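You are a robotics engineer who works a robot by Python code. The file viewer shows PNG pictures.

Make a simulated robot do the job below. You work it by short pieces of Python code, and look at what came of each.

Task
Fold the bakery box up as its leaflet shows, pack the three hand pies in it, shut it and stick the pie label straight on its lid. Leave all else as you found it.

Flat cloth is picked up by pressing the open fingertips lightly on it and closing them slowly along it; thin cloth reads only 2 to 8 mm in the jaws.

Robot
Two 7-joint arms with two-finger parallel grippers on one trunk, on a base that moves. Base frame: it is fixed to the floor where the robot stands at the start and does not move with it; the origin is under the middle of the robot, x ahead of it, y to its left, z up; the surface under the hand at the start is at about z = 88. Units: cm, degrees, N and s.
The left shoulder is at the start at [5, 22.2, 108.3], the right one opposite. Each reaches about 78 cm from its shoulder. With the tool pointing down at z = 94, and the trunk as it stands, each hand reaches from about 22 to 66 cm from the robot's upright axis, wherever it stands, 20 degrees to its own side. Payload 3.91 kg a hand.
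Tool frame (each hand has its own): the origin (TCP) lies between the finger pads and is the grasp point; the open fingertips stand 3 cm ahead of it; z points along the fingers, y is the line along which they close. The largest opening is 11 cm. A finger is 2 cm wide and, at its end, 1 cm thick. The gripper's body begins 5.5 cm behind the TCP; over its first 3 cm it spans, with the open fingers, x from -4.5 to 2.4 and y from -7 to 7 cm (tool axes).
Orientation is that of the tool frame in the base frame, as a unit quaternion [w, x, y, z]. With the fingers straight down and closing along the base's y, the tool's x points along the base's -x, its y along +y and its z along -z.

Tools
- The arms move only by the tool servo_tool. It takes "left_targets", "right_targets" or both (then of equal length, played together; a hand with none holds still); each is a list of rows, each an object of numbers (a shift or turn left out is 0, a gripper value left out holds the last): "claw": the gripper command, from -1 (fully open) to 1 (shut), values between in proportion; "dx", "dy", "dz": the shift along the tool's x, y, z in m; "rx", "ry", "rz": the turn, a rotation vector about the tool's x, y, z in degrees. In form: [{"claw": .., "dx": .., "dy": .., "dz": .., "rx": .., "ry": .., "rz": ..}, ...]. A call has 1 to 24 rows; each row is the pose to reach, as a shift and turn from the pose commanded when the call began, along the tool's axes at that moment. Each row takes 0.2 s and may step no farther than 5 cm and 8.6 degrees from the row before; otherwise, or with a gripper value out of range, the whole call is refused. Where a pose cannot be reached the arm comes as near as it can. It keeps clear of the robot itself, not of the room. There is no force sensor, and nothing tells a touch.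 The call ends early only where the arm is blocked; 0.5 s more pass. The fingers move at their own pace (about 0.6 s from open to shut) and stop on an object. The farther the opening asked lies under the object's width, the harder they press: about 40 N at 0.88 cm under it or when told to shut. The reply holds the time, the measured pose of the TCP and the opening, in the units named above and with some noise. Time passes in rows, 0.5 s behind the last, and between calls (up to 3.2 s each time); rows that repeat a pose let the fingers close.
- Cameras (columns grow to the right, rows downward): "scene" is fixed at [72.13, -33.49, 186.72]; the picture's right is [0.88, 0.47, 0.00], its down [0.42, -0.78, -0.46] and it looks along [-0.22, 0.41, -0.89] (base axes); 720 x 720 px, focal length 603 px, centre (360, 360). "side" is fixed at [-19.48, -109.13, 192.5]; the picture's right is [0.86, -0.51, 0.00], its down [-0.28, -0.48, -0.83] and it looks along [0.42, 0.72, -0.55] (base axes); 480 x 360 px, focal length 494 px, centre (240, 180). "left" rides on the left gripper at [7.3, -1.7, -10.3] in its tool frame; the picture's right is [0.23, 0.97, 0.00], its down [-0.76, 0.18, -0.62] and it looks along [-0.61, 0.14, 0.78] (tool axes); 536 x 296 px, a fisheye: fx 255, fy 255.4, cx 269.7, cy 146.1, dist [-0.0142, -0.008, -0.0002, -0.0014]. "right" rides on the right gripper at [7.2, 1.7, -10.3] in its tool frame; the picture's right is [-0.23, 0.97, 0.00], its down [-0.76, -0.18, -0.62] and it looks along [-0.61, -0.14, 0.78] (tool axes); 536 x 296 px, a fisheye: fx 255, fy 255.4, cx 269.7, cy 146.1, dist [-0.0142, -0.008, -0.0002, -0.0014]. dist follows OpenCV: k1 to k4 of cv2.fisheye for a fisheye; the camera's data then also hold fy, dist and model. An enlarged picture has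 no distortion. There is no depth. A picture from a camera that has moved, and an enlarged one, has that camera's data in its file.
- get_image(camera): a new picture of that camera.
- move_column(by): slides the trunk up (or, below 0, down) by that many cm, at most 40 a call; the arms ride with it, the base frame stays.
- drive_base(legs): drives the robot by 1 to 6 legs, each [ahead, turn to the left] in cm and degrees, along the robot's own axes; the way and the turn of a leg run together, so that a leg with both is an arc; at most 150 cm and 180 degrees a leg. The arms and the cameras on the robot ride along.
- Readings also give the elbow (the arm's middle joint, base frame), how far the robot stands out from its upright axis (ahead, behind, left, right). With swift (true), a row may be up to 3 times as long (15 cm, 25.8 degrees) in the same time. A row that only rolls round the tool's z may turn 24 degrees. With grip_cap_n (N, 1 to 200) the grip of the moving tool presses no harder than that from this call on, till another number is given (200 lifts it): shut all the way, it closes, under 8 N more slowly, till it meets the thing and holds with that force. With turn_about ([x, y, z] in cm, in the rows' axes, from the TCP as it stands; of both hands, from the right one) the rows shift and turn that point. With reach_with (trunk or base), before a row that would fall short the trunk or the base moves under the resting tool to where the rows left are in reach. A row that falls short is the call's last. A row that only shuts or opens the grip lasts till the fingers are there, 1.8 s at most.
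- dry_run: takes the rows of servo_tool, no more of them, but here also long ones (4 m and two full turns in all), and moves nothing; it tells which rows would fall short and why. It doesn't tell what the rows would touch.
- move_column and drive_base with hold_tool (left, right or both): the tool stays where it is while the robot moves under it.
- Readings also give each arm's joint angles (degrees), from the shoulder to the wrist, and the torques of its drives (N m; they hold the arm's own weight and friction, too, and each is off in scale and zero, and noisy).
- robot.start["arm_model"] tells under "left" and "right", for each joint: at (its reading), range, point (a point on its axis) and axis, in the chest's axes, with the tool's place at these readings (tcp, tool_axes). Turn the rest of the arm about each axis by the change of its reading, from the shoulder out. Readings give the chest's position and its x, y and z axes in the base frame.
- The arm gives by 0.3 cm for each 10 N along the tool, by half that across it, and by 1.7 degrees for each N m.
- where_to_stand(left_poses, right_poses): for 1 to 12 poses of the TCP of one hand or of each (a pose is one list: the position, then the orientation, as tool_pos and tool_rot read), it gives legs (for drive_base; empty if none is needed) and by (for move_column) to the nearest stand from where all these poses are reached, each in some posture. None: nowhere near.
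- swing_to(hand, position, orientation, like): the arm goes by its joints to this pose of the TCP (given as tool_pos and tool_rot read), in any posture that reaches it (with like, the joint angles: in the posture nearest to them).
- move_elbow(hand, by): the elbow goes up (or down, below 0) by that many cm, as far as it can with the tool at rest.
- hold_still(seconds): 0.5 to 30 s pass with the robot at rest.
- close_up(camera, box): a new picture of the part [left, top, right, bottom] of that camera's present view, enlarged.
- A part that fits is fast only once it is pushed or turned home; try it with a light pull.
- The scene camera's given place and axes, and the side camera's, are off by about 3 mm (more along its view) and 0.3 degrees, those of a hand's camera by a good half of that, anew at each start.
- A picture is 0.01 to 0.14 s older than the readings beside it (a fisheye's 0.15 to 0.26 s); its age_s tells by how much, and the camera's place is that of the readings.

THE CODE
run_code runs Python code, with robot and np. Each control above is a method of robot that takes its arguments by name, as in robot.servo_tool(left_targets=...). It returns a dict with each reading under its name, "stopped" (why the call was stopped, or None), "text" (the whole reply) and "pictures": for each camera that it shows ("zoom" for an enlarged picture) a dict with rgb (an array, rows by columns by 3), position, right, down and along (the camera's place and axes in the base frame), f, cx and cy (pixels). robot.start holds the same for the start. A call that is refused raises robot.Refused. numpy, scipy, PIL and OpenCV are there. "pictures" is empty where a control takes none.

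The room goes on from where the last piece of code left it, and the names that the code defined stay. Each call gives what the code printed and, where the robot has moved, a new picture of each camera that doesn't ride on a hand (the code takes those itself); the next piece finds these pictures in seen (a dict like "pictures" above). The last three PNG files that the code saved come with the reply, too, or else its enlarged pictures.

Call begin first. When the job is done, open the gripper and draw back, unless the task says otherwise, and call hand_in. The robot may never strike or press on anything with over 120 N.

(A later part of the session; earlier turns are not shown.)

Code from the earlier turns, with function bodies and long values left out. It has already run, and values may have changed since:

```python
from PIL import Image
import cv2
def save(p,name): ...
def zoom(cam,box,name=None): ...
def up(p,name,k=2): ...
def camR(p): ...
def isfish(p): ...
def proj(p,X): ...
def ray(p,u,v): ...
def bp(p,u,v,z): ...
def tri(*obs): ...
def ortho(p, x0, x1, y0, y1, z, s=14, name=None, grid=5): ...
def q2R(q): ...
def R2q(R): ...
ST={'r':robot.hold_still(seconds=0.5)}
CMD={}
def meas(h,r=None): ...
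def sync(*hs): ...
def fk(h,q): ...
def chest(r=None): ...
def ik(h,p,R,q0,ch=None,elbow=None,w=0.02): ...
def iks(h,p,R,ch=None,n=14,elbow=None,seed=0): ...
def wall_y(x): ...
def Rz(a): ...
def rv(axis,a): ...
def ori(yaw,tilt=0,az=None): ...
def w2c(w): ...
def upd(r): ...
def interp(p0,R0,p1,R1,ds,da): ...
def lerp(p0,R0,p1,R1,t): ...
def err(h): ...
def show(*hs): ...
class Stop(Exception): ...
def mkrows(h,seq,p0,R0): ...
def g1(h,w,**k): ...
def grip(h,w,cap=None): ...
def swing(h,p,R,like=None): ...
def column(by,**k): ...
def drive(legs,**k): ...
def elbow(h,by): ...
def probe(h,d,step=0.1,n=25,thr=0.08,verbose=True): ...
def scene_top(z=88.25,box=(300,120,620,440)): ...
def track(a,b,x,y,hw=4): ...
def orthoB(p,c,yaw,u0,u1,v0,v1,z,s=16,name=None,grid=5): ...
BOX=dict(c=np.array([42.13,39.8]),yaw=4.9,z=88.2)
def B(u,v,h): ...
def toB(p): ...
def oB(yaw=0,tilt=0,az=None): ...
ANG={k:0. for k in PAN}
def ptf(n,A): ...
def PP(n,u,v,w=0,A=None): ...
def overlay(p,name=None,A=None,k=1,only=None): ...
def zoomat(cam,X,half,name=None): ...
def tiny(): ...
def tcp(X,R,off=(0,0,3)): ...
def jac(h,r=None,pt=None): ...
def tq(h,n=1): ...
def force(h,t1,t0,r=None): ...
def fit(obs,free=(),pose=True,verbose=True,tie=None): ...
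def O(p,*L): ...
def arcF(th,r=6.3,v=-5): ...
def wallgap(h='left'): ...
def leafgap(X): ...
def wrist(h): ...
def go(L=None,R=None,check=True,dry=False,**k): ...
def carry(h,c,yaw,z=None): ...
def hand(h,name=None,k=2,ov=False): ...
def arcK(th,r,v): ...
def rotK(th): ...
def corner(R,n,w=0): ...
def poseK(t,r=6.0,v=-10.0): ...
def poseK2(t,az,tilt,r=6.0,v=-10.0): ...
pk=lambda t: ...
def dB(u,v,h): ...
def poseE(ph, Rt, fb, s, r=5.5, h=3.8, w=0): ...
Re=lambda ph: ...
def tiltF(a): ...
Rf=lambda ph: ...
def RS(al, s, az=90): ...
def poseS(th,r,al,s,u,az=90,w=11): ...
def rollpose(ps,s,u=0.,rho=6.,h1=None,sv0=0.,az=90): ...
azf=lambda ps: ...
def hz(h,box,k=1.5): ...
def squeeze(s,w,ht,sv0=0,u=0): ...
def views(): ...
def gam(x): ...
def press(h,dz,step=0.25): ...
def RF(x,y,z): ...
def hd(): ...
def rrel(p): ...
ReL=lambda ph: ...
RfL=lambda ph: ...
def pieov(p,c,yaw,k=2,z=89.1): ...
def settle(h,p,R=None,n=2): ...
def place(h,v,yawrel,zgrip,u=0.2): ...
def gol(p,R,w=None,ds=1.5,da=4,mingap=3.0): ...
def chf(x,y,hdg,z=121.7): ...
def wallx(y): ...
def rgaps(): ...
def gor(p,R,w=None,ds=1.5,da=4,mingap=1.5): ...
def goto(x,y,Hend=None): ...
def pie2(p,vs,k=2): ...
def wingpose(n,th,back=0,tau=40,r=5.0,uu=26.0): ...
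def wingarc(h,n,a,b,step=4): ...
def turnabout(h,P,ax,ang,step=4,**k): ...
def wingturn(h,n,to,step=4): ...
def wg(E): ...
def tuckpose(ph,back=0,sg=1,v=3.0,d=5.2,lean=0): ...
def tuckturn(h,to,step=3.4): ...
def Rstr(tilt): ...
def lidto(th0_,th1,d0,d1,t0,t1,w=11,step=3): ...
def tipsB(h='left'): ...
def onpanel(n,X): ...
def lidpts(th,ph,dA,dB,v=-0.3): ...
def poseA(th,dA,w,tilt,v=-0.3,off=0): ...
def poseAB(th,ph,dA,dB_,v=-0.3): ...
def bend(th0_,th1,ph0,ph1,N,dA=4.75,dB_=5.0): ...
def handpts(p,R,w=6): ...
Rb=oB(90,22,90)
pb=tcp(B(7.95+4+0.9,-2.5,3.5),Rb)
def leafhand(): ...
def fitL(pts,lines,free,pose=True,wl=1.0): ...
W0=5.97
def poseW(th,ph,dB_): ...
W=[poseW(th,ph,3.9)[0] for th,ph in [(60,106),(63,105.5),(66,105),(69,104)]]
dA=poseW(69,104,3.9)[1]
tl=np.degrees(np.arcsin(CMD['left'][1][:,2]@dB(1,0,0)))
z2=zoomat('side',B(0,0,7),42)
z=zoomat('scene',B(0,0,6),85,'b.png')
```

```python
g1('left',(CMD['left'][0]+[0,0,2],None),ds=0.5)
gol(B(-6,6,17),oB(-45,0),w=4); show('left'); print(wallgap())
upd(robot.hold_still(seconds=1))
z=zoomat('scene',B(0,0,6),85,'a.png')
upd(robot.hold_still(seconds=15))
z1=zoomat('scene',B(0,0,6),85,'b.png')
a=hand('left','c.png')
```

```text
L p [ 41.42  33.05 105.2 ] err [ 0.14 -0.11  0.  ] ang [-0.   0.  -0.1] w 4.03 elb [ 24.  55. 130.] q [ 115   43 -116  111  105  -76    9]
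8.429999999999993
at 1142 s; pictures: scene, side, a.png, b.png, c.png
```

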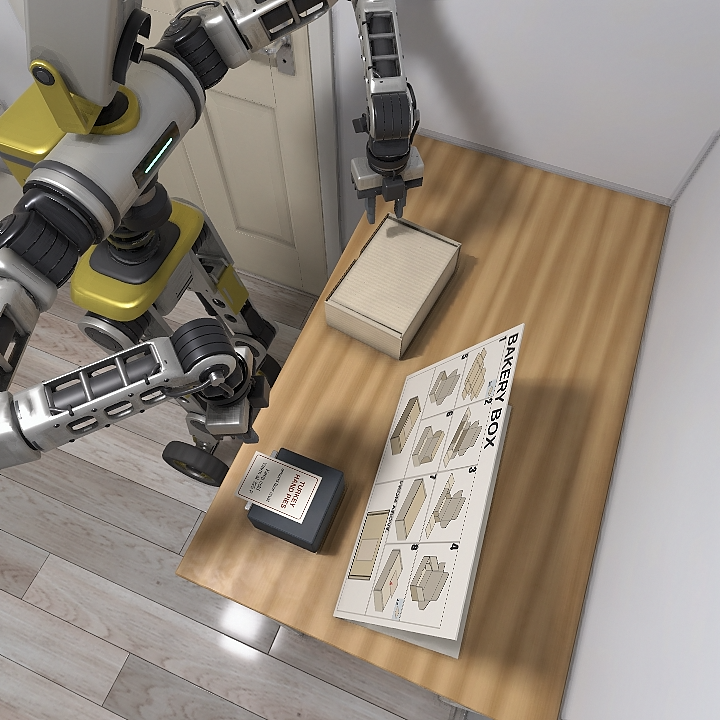

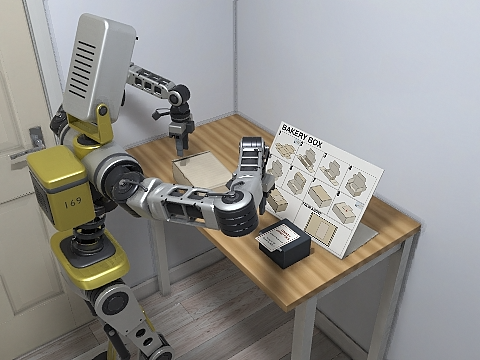

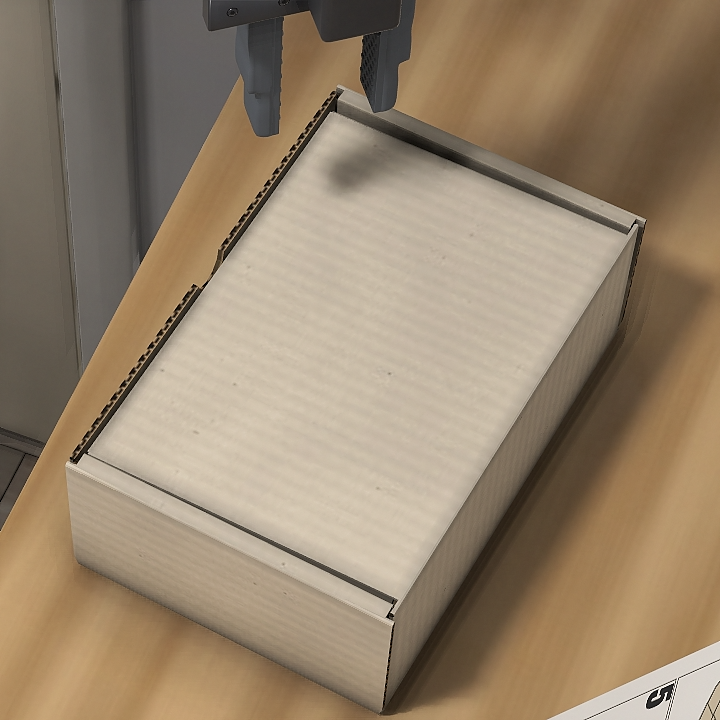

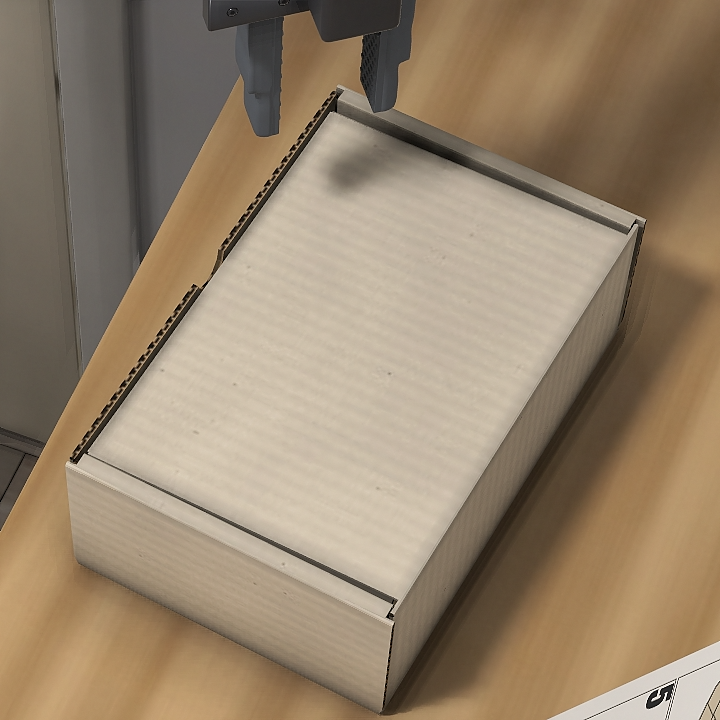

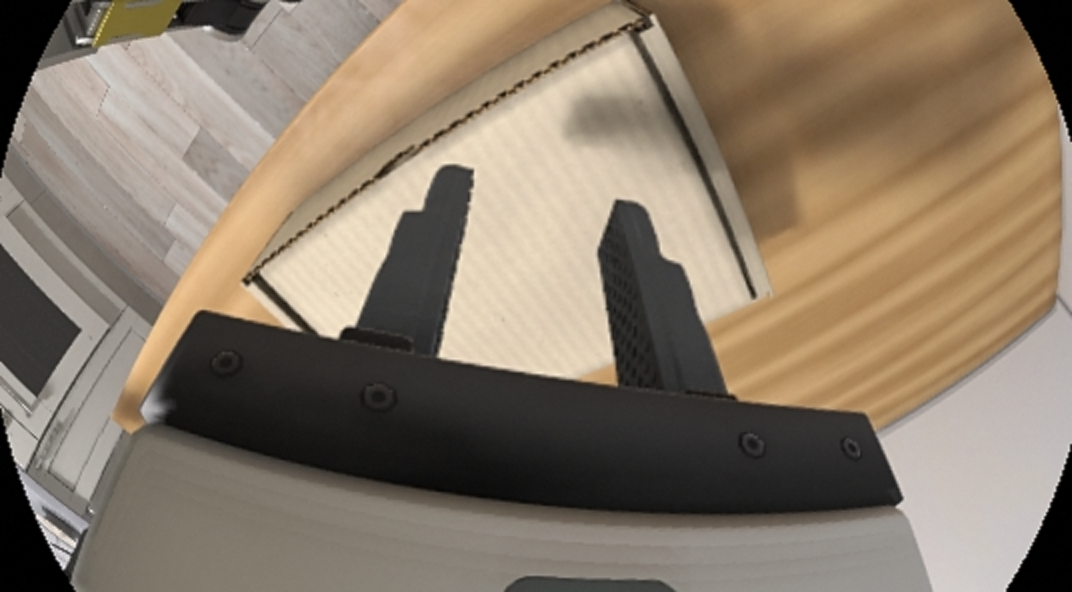

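```python
g1('right',(RF(36,-14,110),oB(0,0)),ds=2); show('right')
zl=zoomat('scene',[48,-16,94],65,'a.png')
zs=zoomat('side',[48,-16,93],36); Image.fromarray(cv2.resize(np.asarray(zs['rgb']).astype(np.uint8),None,fx=2,fy=2,interpolation=cv2.INTER_CUBIC)).save('b.png')
zf=zoom('scene',[335,495,465,625],'c.png')
```

```text
R p [ 39.7    1.27 109.89] err [ 0.08  0.15 -0.11] ang [ 0.2 -0.1 -0.1] w 4.02 elb [ 32. -26. 134.] q [ 122   41 -112  119  111  -79   79]
at 1144 s; pictures: scene, side, a.png, b.png, c.png
```

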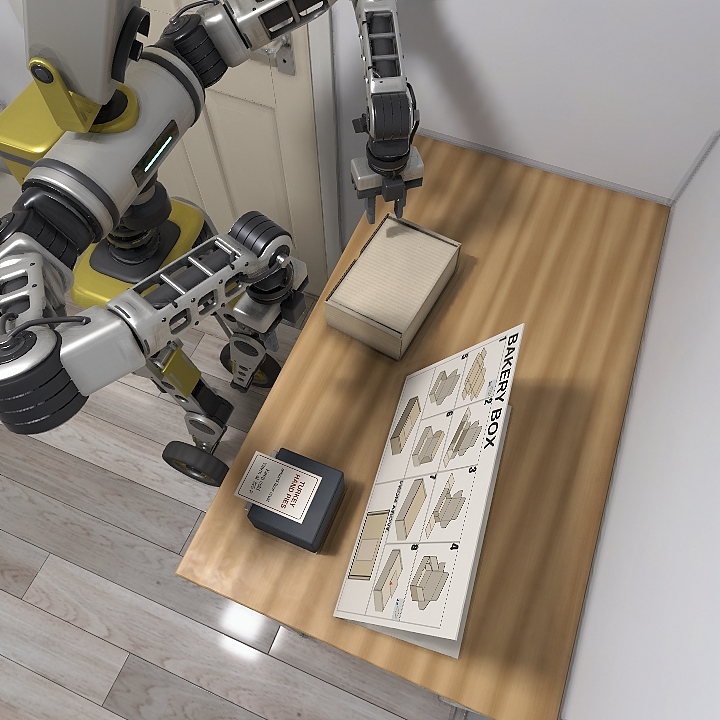

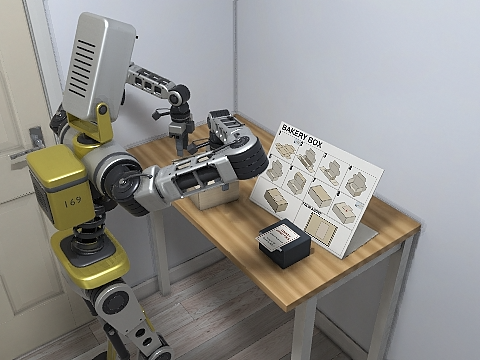

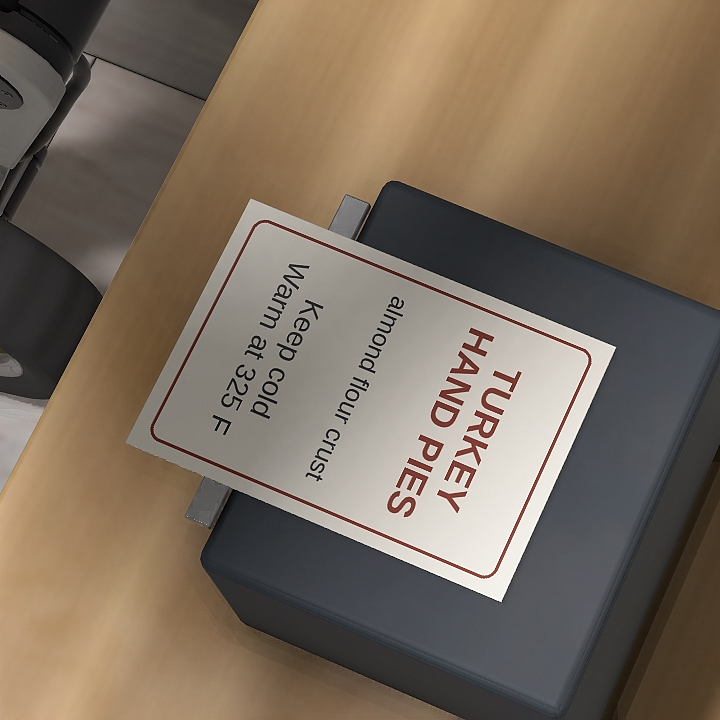

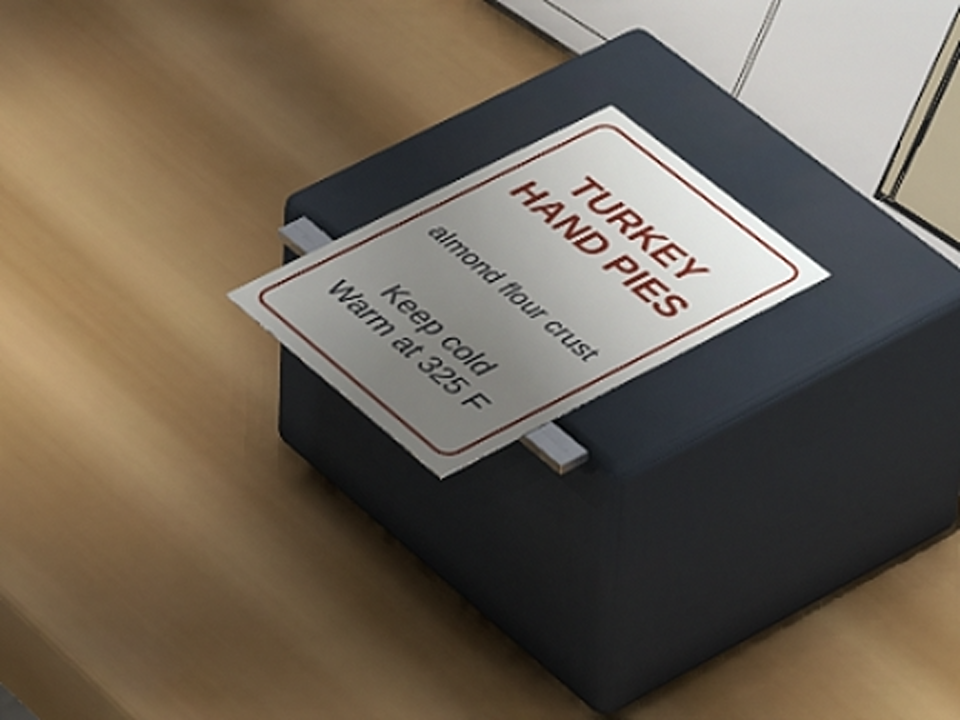

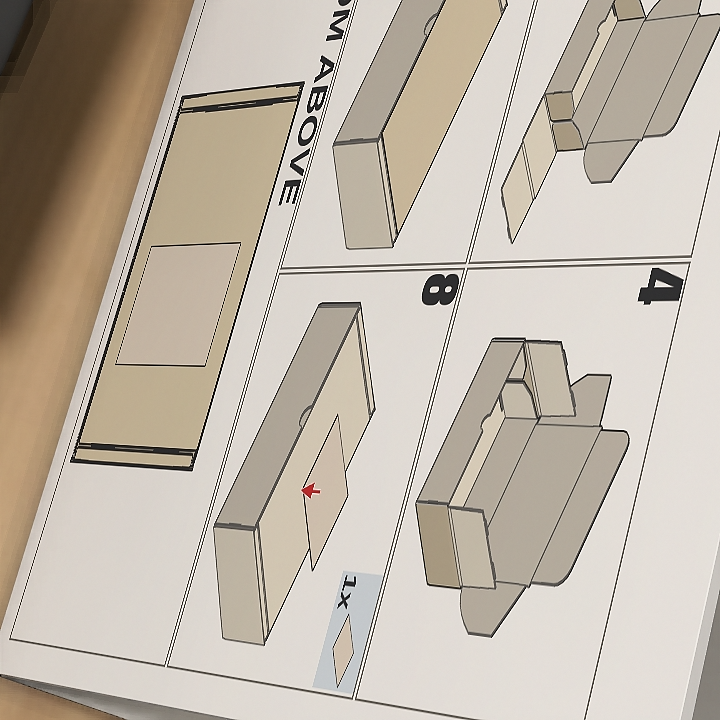

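```python
Hm=cv2.getPerspectiveTransform(np.float32([(182,96),(303,82),(193,470),(72,461)]),np.float32([(-7.9,11.85),(7.9,11.85),(7.9,-11.85),(-7.9,-11.85)]))
Lc=cv2.perspectiveTransform(np.float32([[(151,246),(240,243),(208,366),(117,364)]]),Hm)[0]; print(Lc.round(2),Lc.mean(0))
prs=[((250,199),(228,295)),((615,347),(611,106)),((502,601),(831,274)),((126,442),(442,478)),((347,194),(278,231)),((186,518),(563,464))]
LC=[]
for s_,d_ in prs:
    try: r=tri((zl,*s_),(zs,d_[0]/2,d_[1]/2))
    except TypeError: r=tri([(zl,*s_),(zs,d_[0]/2,d_[1]/2)])
    print(r); LC.append(r)
```

```text
[[-5.92  1.76]
 [ 5.73  1.73]
 [ 6.12 -5.78]
 [-5.74 -5.78]] [ 0.05 -2.02]
(array([ 42.8 , -13.57,  95.43]), [0.25, 0.25])
(array([ 54.15, -12.4 ,  95.42]), [0.26, 0.26])
(array([ 54.94, -19.95,  95.46]), [0.26, 0.26])
(array([ 43.57, -21.11,  95.42]), [0.25, 0.25])
(array([ 45.11, -12.09,  95.24]), [0.26, 0.26])
(array([ 46.15, -22.06,  95.37]), [0.28, 0.28])
at 1144 s; pictures: none, as the robot has not moved
```

```python
drive([[-8,0]]); show()
LY=5.85; LN=np.array([43.19,-17.34,95.43]); dl=Rz(LY)@[1,0,0]
def Rlab(yaw,pitch=0): return ori(yaw-90,90-pitch,yaw)
RL=Rlab(LY); print(RL.round(2))
pl=tcp(LN+1.8*dl,RL)
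q=ST['r']['right_joint angles']
for nm,p_,R_ in [('pre',pl-4*dl,RL),('pinch',pl,RL),('up',pl+[-2,0,6],RL),('mid',np.array([38,5,103]),Rlab(2,8)),('box',B(-6.5,-2,10.5),Rlab(BOX['yaw'],15))]:
    q,e,E=ik('right',p_,R_,q); print(nm,q.round(0),round(e,2),E.round(0))
for s in iks('right',pl,RL): print(s[0].round(0),s[1].round(0),round(s[2]))
W=[(np.array([36,-15,106]),ori(LY-45,40,LY),2.4),(pl-4*dl+[0,0,3],RL,2.4),(pl-4*dl,RL,2.4)]
g1('right',W+[(pl,RL)],dry=True); tiny()
```

```text
None [-5.53, 10.62, 6.0] [47.0, 29.3, 48.2, 47.2]
L p [ 33.8   32.22 105.2 ] err [0. 0. 0.] ang [0. 0. 0.] w 4.03 elb [ 16.  54. 131.] q [ 115   43 -116  111  104  -76    9]
R p [ 31.98   0.43 109.93] err [0. 0. 0.] ang [0. 0. 0.] w 4.02 elb [ 24. -27. 134.] q [ 122   41 -112  119  111  -79   79]
[[-0.1   0.    0.99]
 [ 0.99 -0.    0.1 ]
 [ 0.    1.    0.  ]]
pre [  65.   74. -128.  120.  116.   76.   47.] 0.0 [ 13. -38. 117.]
pinch [  68.   71. -126.  115.  121.   72.   48.] 0.0 [ 15. -37. 117.]
up [  73.   82. -123.  128.  123.   66.   40.] 0.0 [ 10. -39. 119.]
mid [  66.   33. -107.  130.  156.  106.   11.] 0.0 [ 27. -23. 111.]
box [ 58.  -7. -95.  86. 164. 101.   6.] 0.0 [ 26.  -3. 106.]
[  53.   73. -108.  115.  118.   67.   45.] [ 13. -38. 115.] 29
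[  -2.  -23.   43.  115. -111.   48. -171.] [ 1. -1. 94.] 0
[  84.  -14.  147.  115.   16. -111.  -51.] [ 30.  -2. 117.] 0
[-22.  21.   7. 115. -16.  -4. 128.] [ -6. -23.  96.] 29
[ -22.   19.    9.  115. -164.    4.  -85.] [ -6. -22.  95.] 0
[ -21.   15.   12.  115. -126.    7. -126.] [ -6. -20.  94.] 29
[   4.   70.  -51.  115.  -67.  -53. -143.] [  7. -38. 110.] 29
[  46.   73. -100.  115.  -62.  -65. -136.] [ 12. -38. 114.] 29
[  27.   73.  -78.  115.  -65.  -60. -139.] [ 10. -38. 113.] 29
[ -4. -22.  41. 115.  69. -46.  10.] [ 1. -1. 94.] 1
[-22.  17.  10. 115.  37.  -5.  73.] [ -6. -21.  95.] 29
[ 42.  74. -96. 115. 117.  64.  43.] [ 12. -38. 114.] 29
dry: every row is in reach
at 1146 s; pictures: scene, side, t.png
```

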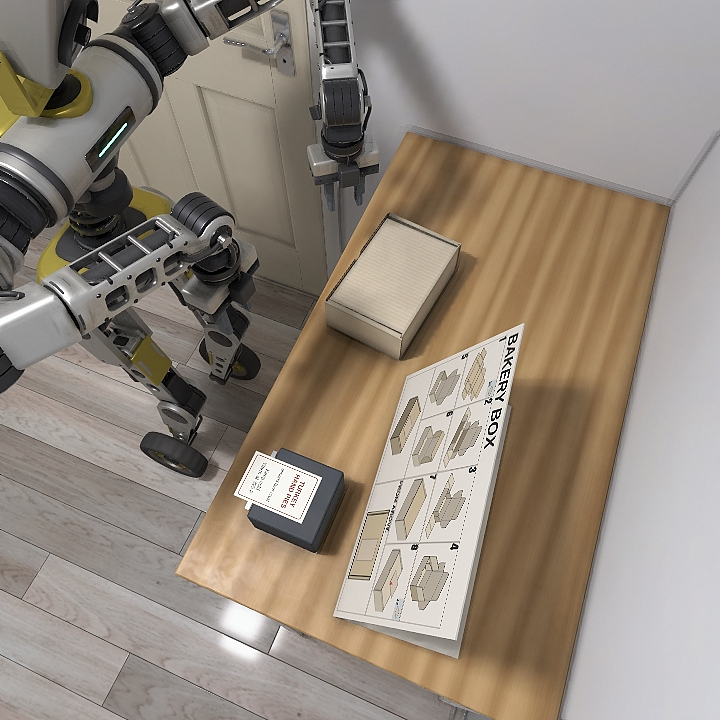

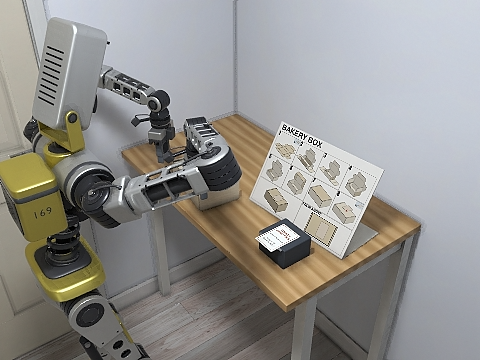

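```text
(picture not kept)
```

```python
def Rlab(yaw,pitch=0): return ori(yaw+90,90-pitch,yaw)
RL=Rlab(LY); pl=tcp(LN+1.8*dl,RL)
W=[(np.array([38,-12,107]),ori(LY+45,35,LY),2.4),(pl-5*dl+[0,0,4],Rlab(LY,15),2.4),(pl-4*dl,RL,2.4)]
g1('right',W+[(pl,RL),(pl+[0,0,6],RL),(np.array([39,5,102]),Rlab(2,8)),(B(-6.5,-2,10.5),Rlab(BOX['yaw'],15))],dry=True)
g1('right',W,ds=2,da=6,cap=30); settle('right',pl-4*dl,n=2); show('right')
upd(robot.hold_still(seconds=0.5))
def labov(p,C,k=2,col=(0,160,255)):
    im=np.ascontiguousarray(cv2.resize(np.asarray(p['rgb']).astype(np.uint8),None,fx=k,fy=k,interpolation=cv2.INTER_CUBIC)); pl_=np.vstack([C,C[:1]])
    pts=np.vstack([np.linspace(pl_[i],pl_[i+1],8) for i in range(4)]); cv2.polylines(im,[((proj(p,pts)*k-.5)*16).astype(np.int32)],False,col,1,cv2.LINE_AA,4); return im
LC4=np.array([x[0] for x in LC[:4]])
b=hand('right'); Image.fromarray(labov(b,LC4)).save('a.png')
zl=zoomat('scene',[44,-17,95],65,'b.png')
```

```text
dry: every row is in reach
R p [ 38.02 -17.81  95.44] err [-0.03  0.23 -0.06] ang [0.2 0.2 0.1] w 2.44 elb [ 12. -39. 117.] q [  58   76 -120  120  -65  -73   46]
at 1153 s; pictures: scene, side, a.png, b.png
```

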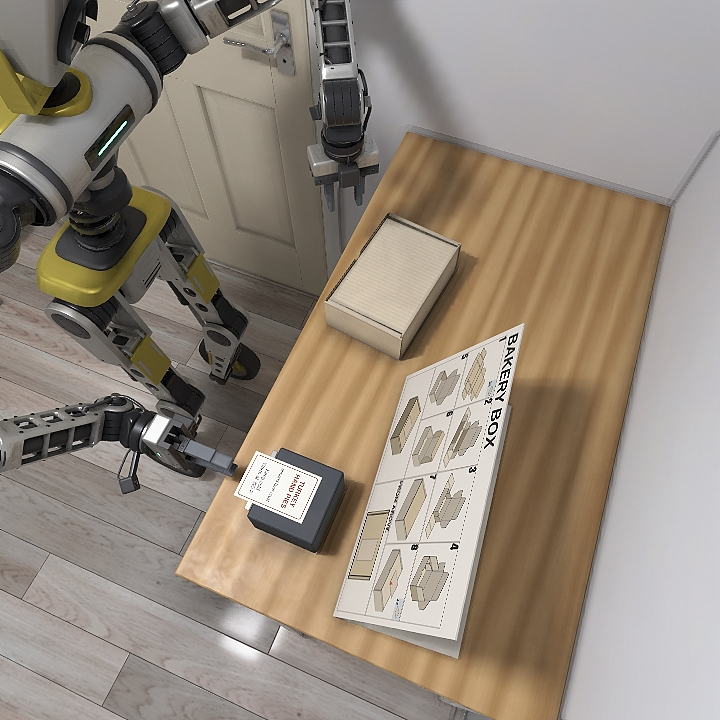

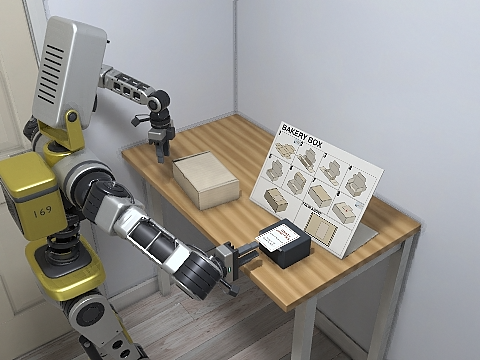

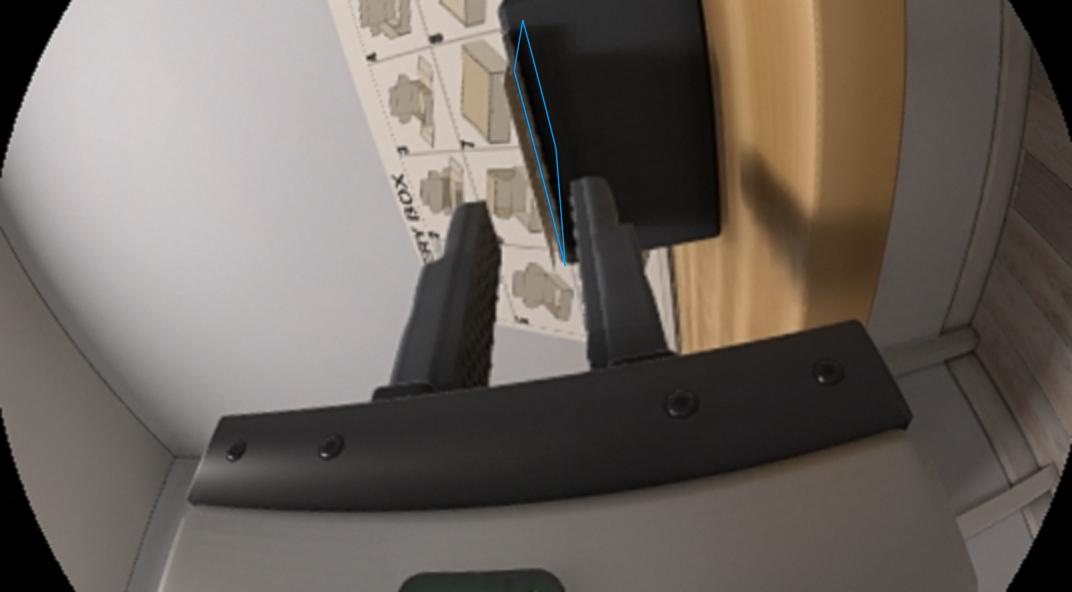

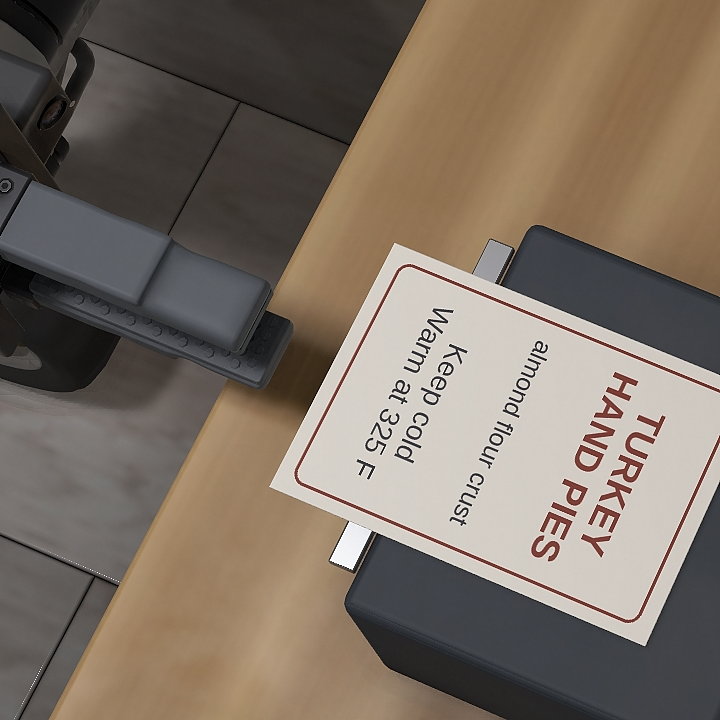

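```python
p_,R_=meas('right'); tipc=p_+3*R_[:,2]
lo=(bp(zl,293,320,94.22)+bp(zl,262,389,94.22))/2; print('tip true',tipc.round(2),'seen',lo.round(2))
bias=(lo-tipc)[:2]; print('bias',bias)
ZL=95.74
C=np.array([bp(zl,395,243,ZL),bp(zl,270,487,ZL),bp(zl,644,646,ZL)]); print(C.round(2), np.degrees(np.arctan2(*(C[2]-C[1])[1::-1])), np.linalg.norm(C[2]-C[1]),np.linalg.norm(C[0]-C[1]))
print('lip',bp(zl,491,239,ZL-0.1).round(2),bp(zl,329,563,ZL-0.1).round(2))
LN=(C[0]+C[1])/2-np.array([*bias,0]); print(LN)
C4=np.array([C[0],C[0]+C[2]-C[1],C[2],C[1]])-np.array([*bias,0])
Image.fromarray(labov(b,C4)).save('a.png')
zb=zoom('right',[215,0,335,150],'b.png')
```

```text
tip true [ 41.01 -17.51  95.45] seen [ 41.45 -17.87  94.22]
bias [ 0.44 -0.36]
[[ 43.1  -13.82  95.74]
 [ 43.86 -21.36  95.74]
 [ 55.13 -20.24  95.74]] 5.703103517466122 11.33382192149449 7.580144703182556
lip [ 45.42 -12.41  95.64] [ 46.4  -22.34  95.64]
[ 43.04 -17.24  95.74]
at 1153 s; pictures: a.png, b.png
```

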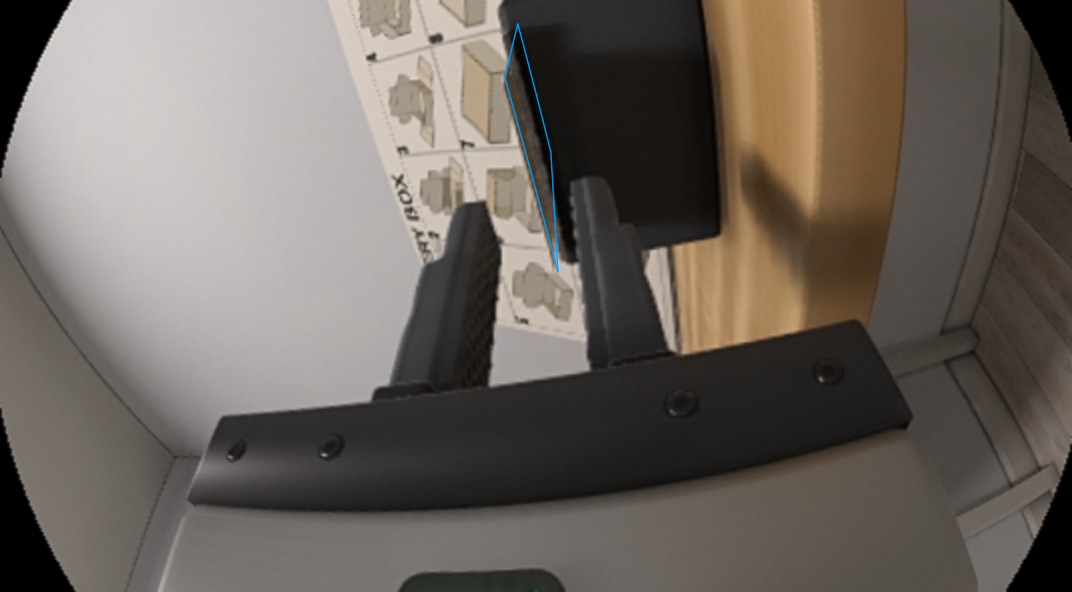

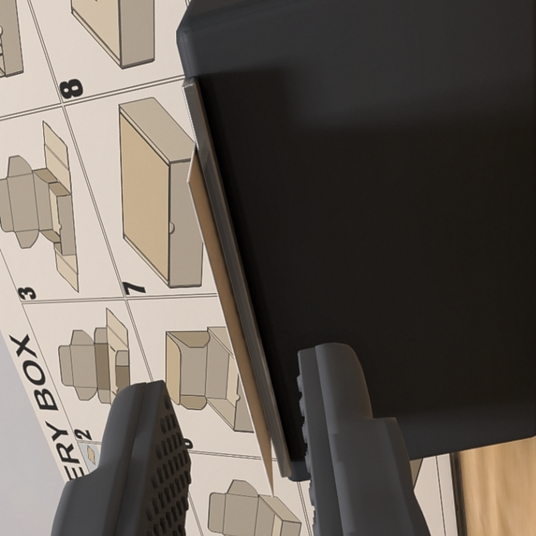

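```python
LY=5.75; dl=Rz(LY)@[1,0,0]; RL=Rlab(LY); pl=tcp(LN+1.8*dl,RL)
g1('right',(pl-2.6*dl,RL),ds=0.8); settle('right',pl-2.6*dl,n=2)
g1('right',(CMD['right'][0]+2.6*dl,None),ds=0.6); settle('right',pl,n=1); upd(robot.hold_still(seconds=0.5)); show('right'); print(pl)
zb=zoom('right',[215,30,335,170],'a.png')
zl=zoomat('scene',[46,-17,95],65,'b.png')
```

```text
R p [ 41.94 -17.27  95.58] err [ 0.21 -0.11 -0.19] ang [0.2 0.2 0.2] w 2.44 elb [ 14. -37. 115.] q [  60   72 -116  115  -60  -69   46]
[ 41.84 -17.36  95.74]
at 1157 s; pictures: scene, side, a.png, b.png
```

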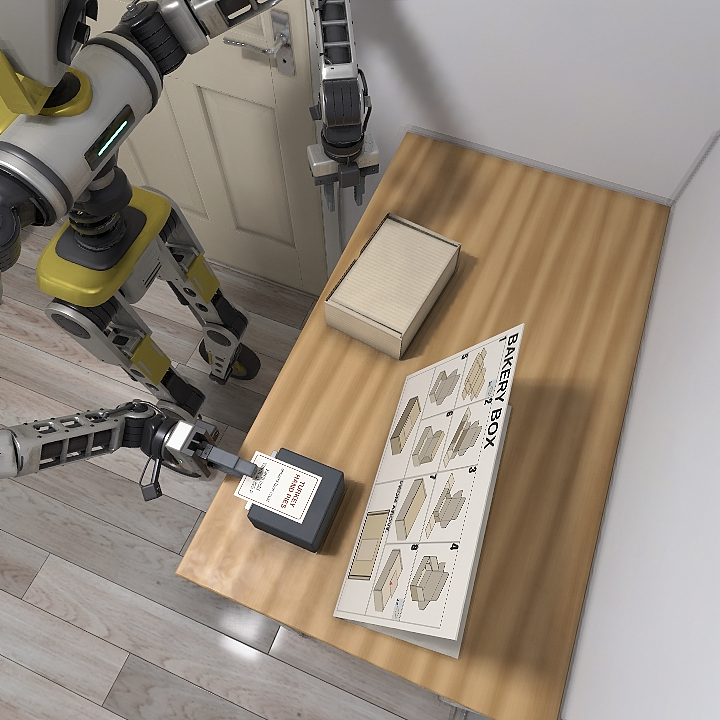

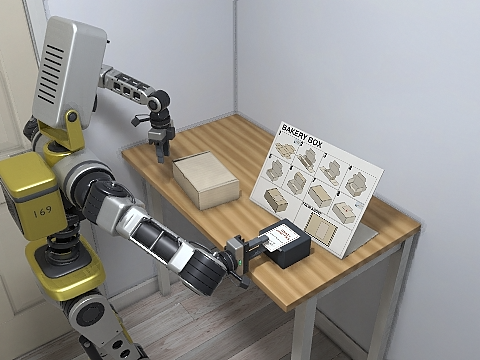

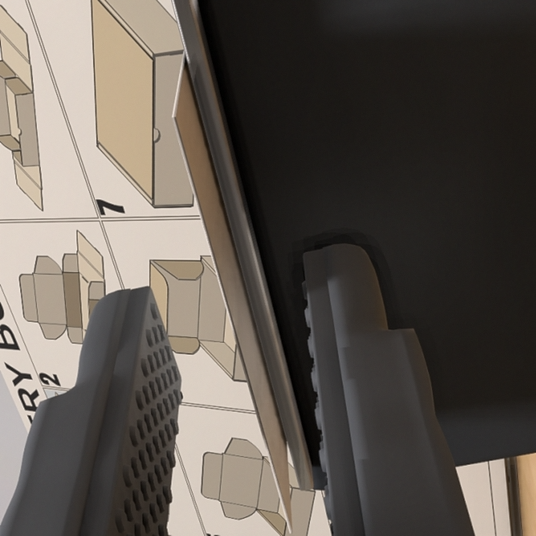

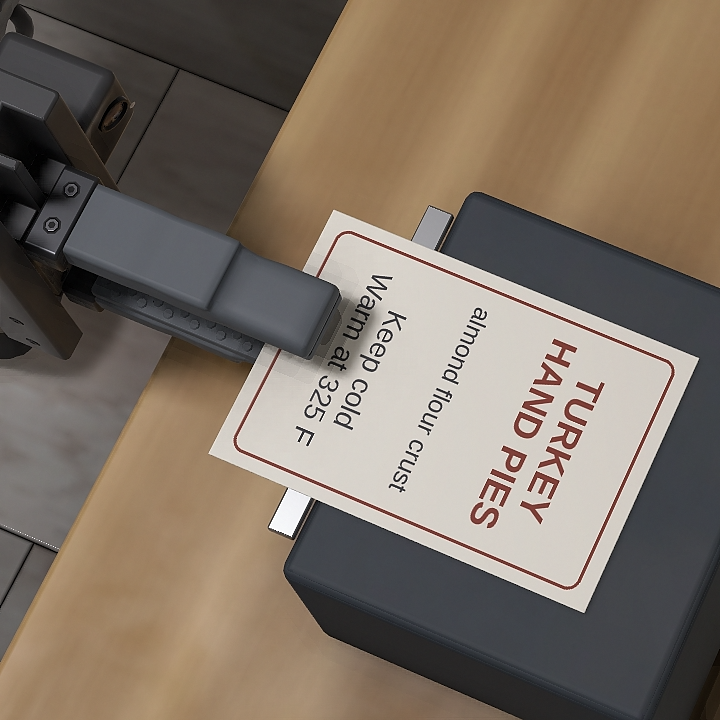

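```python
g1('right',(CMD['right'][0]+[0,0,0.2],None),ds=0.3); show('right')
grip('right',0,cap=20); upd(robot.hold_still(seconds=1.0)); show('right')
PG=meas('right')
g1('right',(CMD['right'][0]+[-0.15,0,1.5],None),ds=0.4); upd(robot.hold_still(seconds=0.5)); show('right')
zs=zoomat('side',[46,-17,95],36); Image.fromarray(cv2.resize(np.asarray(zs['rgb']).astype(np.uint8),None,fx=2,fy=2,interpolation=cv2.INTER_CUBIC)).save('c.png')
zb=zoom('right',[200,0,340,170],'a.png')
zl=zoomat('scene',[47,-17,95],65,'b.png')
```

```text
R p [ 41.82 -17.13  95.86] err [ 0.09  0.03 -0.11] ang [0.2 0.2 0.2] w 2.44 elb [ 13. -38. 116.] q [  60   72 -116  116  -60  -69   45]
R p [ 41.81 -17.15  95.86] err [ 0.08  0.01 -0.11] ang [0.2 0.3 0.3] w 0.01 elb [ 13. -38. 116.] q [  60   72 -116  116  -60  -69   45]
R p [ 41.73 -16.98  97.44] err [ 0.15  0.18 -0.03] ang [0.2 0.3 0.3] w 0.01 elb [ 13. -38. 117.] q [  61   74 -115  119  -59  -68   43]
at 1162 s; pictures: scene, side, c.png, a.png, b.png
```

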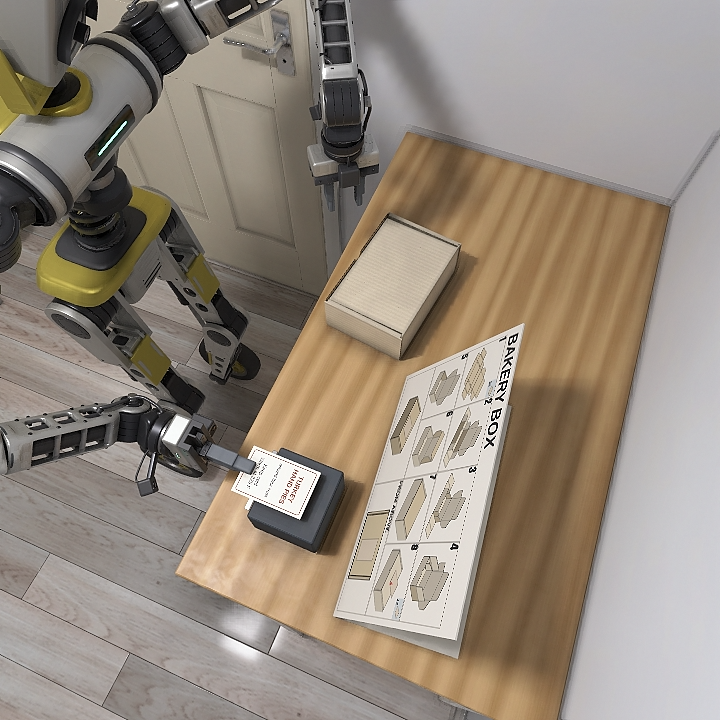

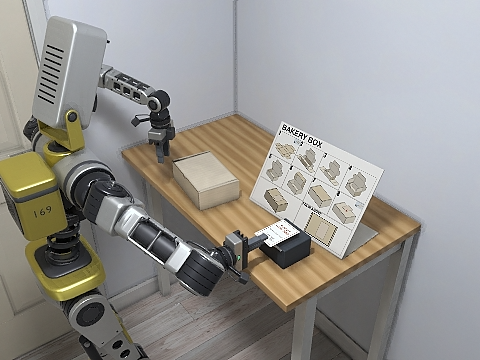

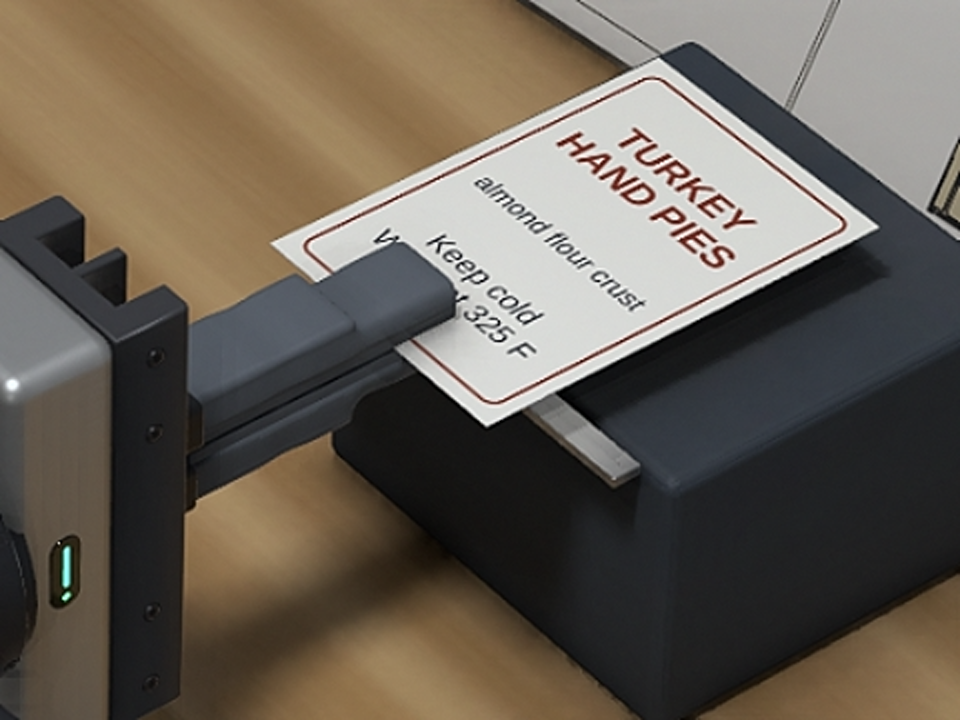

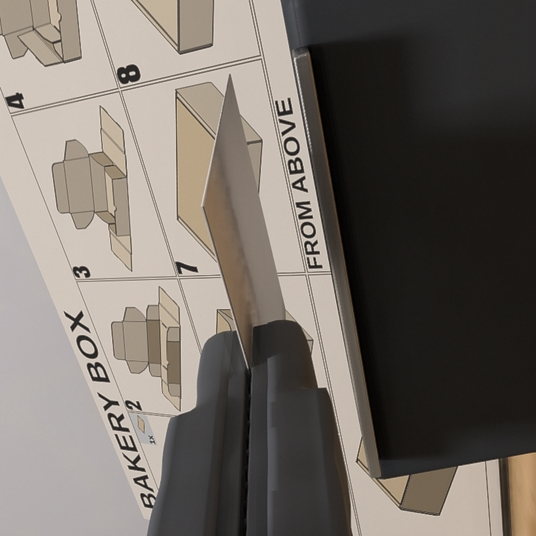

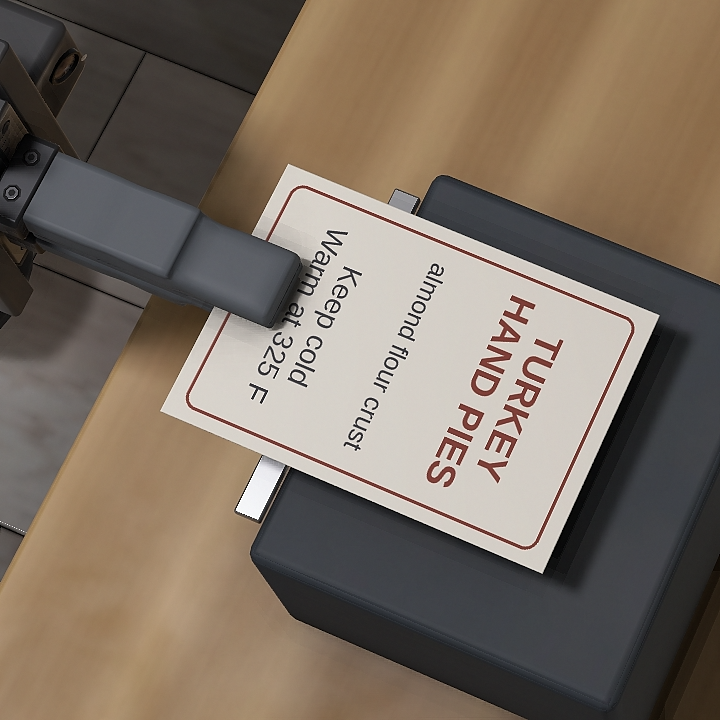

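```python
p_,R_=meas('right'); Cl=np.array([bp(zl,u,v,p_[2]) for u,v in [(289,164),(659,315),(543,573),(161,410)]])-np.array([*bias,0])
LT=(Cl-p_)@R_; print('label corners in tool frame\n',LT.round(2))
def lidz(u): return 95.97+(u+1.5)*0.03
Cd=np.array([bp(z1,334,111,lidz(-7.3)),bp(z1,637,226,lidz(7.6)),bp(z1,398,601,lidz(7.6)),bp(z1,89,455,lidz(-7.3))]); print(Cd.round(2),Cd.mean(0))
def yaw4(C): 
    a1=C[1]-C[0]+C[2]-C[3]; a2=C[0]-C[3]+C[1]-C[2]; return np.degrees(np.arctan2(a1[1],a1[0])),np.degrees(np.arctan2(a2[1],a2[0]))-90,np.linalg.norm(a1)/2,np.linalg.norm(a2)/2
print(yaw4(Cd),yaw4(Cl))
BY=-1.2
tipT=B(0.15-5.68+1.8,-2,0); tipT[2]=100.3; pT=tcp(tipT,Rlab(BY))
g1('right',[(CMD['right'][0]+[-1,0,4.5],None),(np.array([40.3,5,101.5]),Rlab(2)),(pT,Rlab(BY))],dry=True); print(pT, meas('left')[0]); tiny()
```

```text
label corners in tool frame
 [[-3.62  0.01  1.1 ]
 [-3.53 -0.05 12.47]
 [ 4.04 -0.07 12.46]
 [ 3.95 -0.02  1.04]]
[[40.13 37.88 95.8 ]
 [55.08 38.02 96.24]
 [54.2  15.87 96.24]
 [39.43 16.34 95.8 ]] [47.21 27.03 96.02]
(np.float64(-0.6471025001212597), np.float64(-2.071310735981214), np.float64(14.865486692595574), np.float64(21.863087134639965)) (np.float64(5.594953906269931), np.float64(5.722690123375713), np.float64(11.396572175149606), np.float64(7.57400441723704))
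dry: every row is in reach
[ 40.38  25.17 100.3 ] [ 33.69  32.32 105.3 ]
at 1162 s; pictures: scene, side, t.png
```

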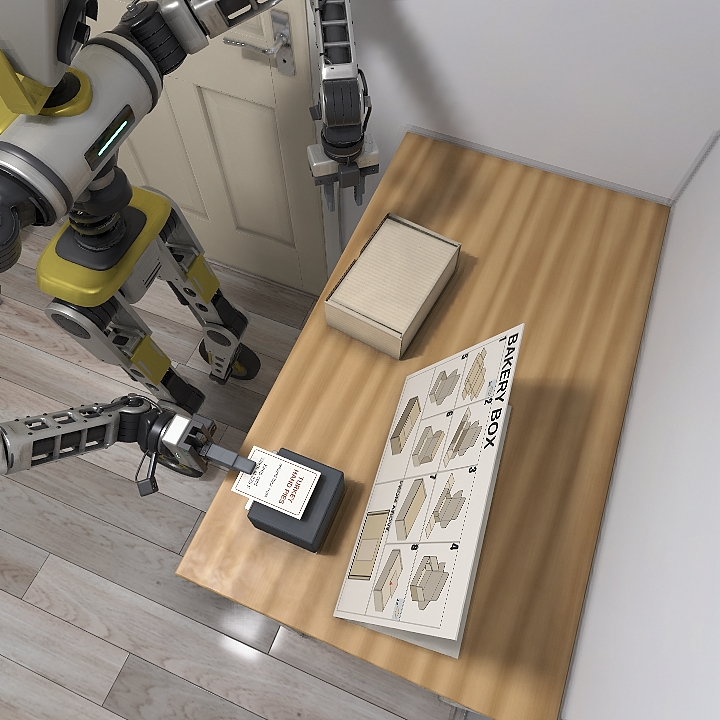

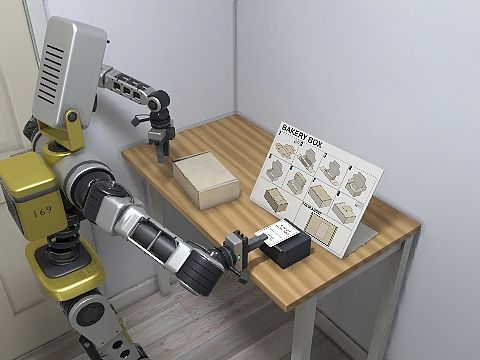

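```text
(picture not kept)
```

```python
Co=np.array([bp(z1,u,v,96.3) for u,v in [(338,86),(646,219),(393,617),(67,463)]]); print(Co.round(2),Co.mean(0),yaw4(Co))
gol(B(3,10,21),oB(0,10),w=0); show('left'); print(wallgap())
g1('right',[(CMD['right'][0]+[-1,0,4.5],None),(np.array([40.3,5,101.5]),Rlab(2)),(pT+[0,0,0.7],Rlab(BY))],ds=2,da=5); settle('right',pT+[0,0,0.7],n=1)
upd(robot.hold_still(seconds=0.5)); show()
z=zoomat('scene',B(-1,0,8),85,'b.png')
b=hand('right','a.png')
```

```text
[[39.81 38.88 96.3 ]
 [55.29 38.52 96.3 ]
 [54.36 15.07 96.3 ]
 [38.99 15.28 96.3 ]] [47.11 26.94 96.3 ] (np.float64(-1.0681270901378987), np.float64(-2.1140951630372626), np.float64(15.426102004357862), np.float64(23.542627895684078))
L p [ 50.23  36.64 109.17] err [-0.13 -0.32 -0.03] ang [-0.   0.2  0.1] w 0.0 elb [ 21.  49. 131.] q [ 110   30 -115   70  107  -75   29]
14.306999999999995
L p [ 50.24  36.68 109.16] err [-0.12 -0.28 -0.04] ang [ 0.1  0.1 -0. ] w 0.0 elb [ 21.  49. 130.] q [ 111   30 -115   70  107  -75   29]
R p [ 40.36  25.12 100.91] err [ 0.14 -0.06 -0.03] ang [0.  0.1 0.2] w 0.01 elb [ 25.  -3. 106.] q [  57   -7  -99   84  -30 -103    7]
at 1174 s; pictures: scene, side, b.png, a.png
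```

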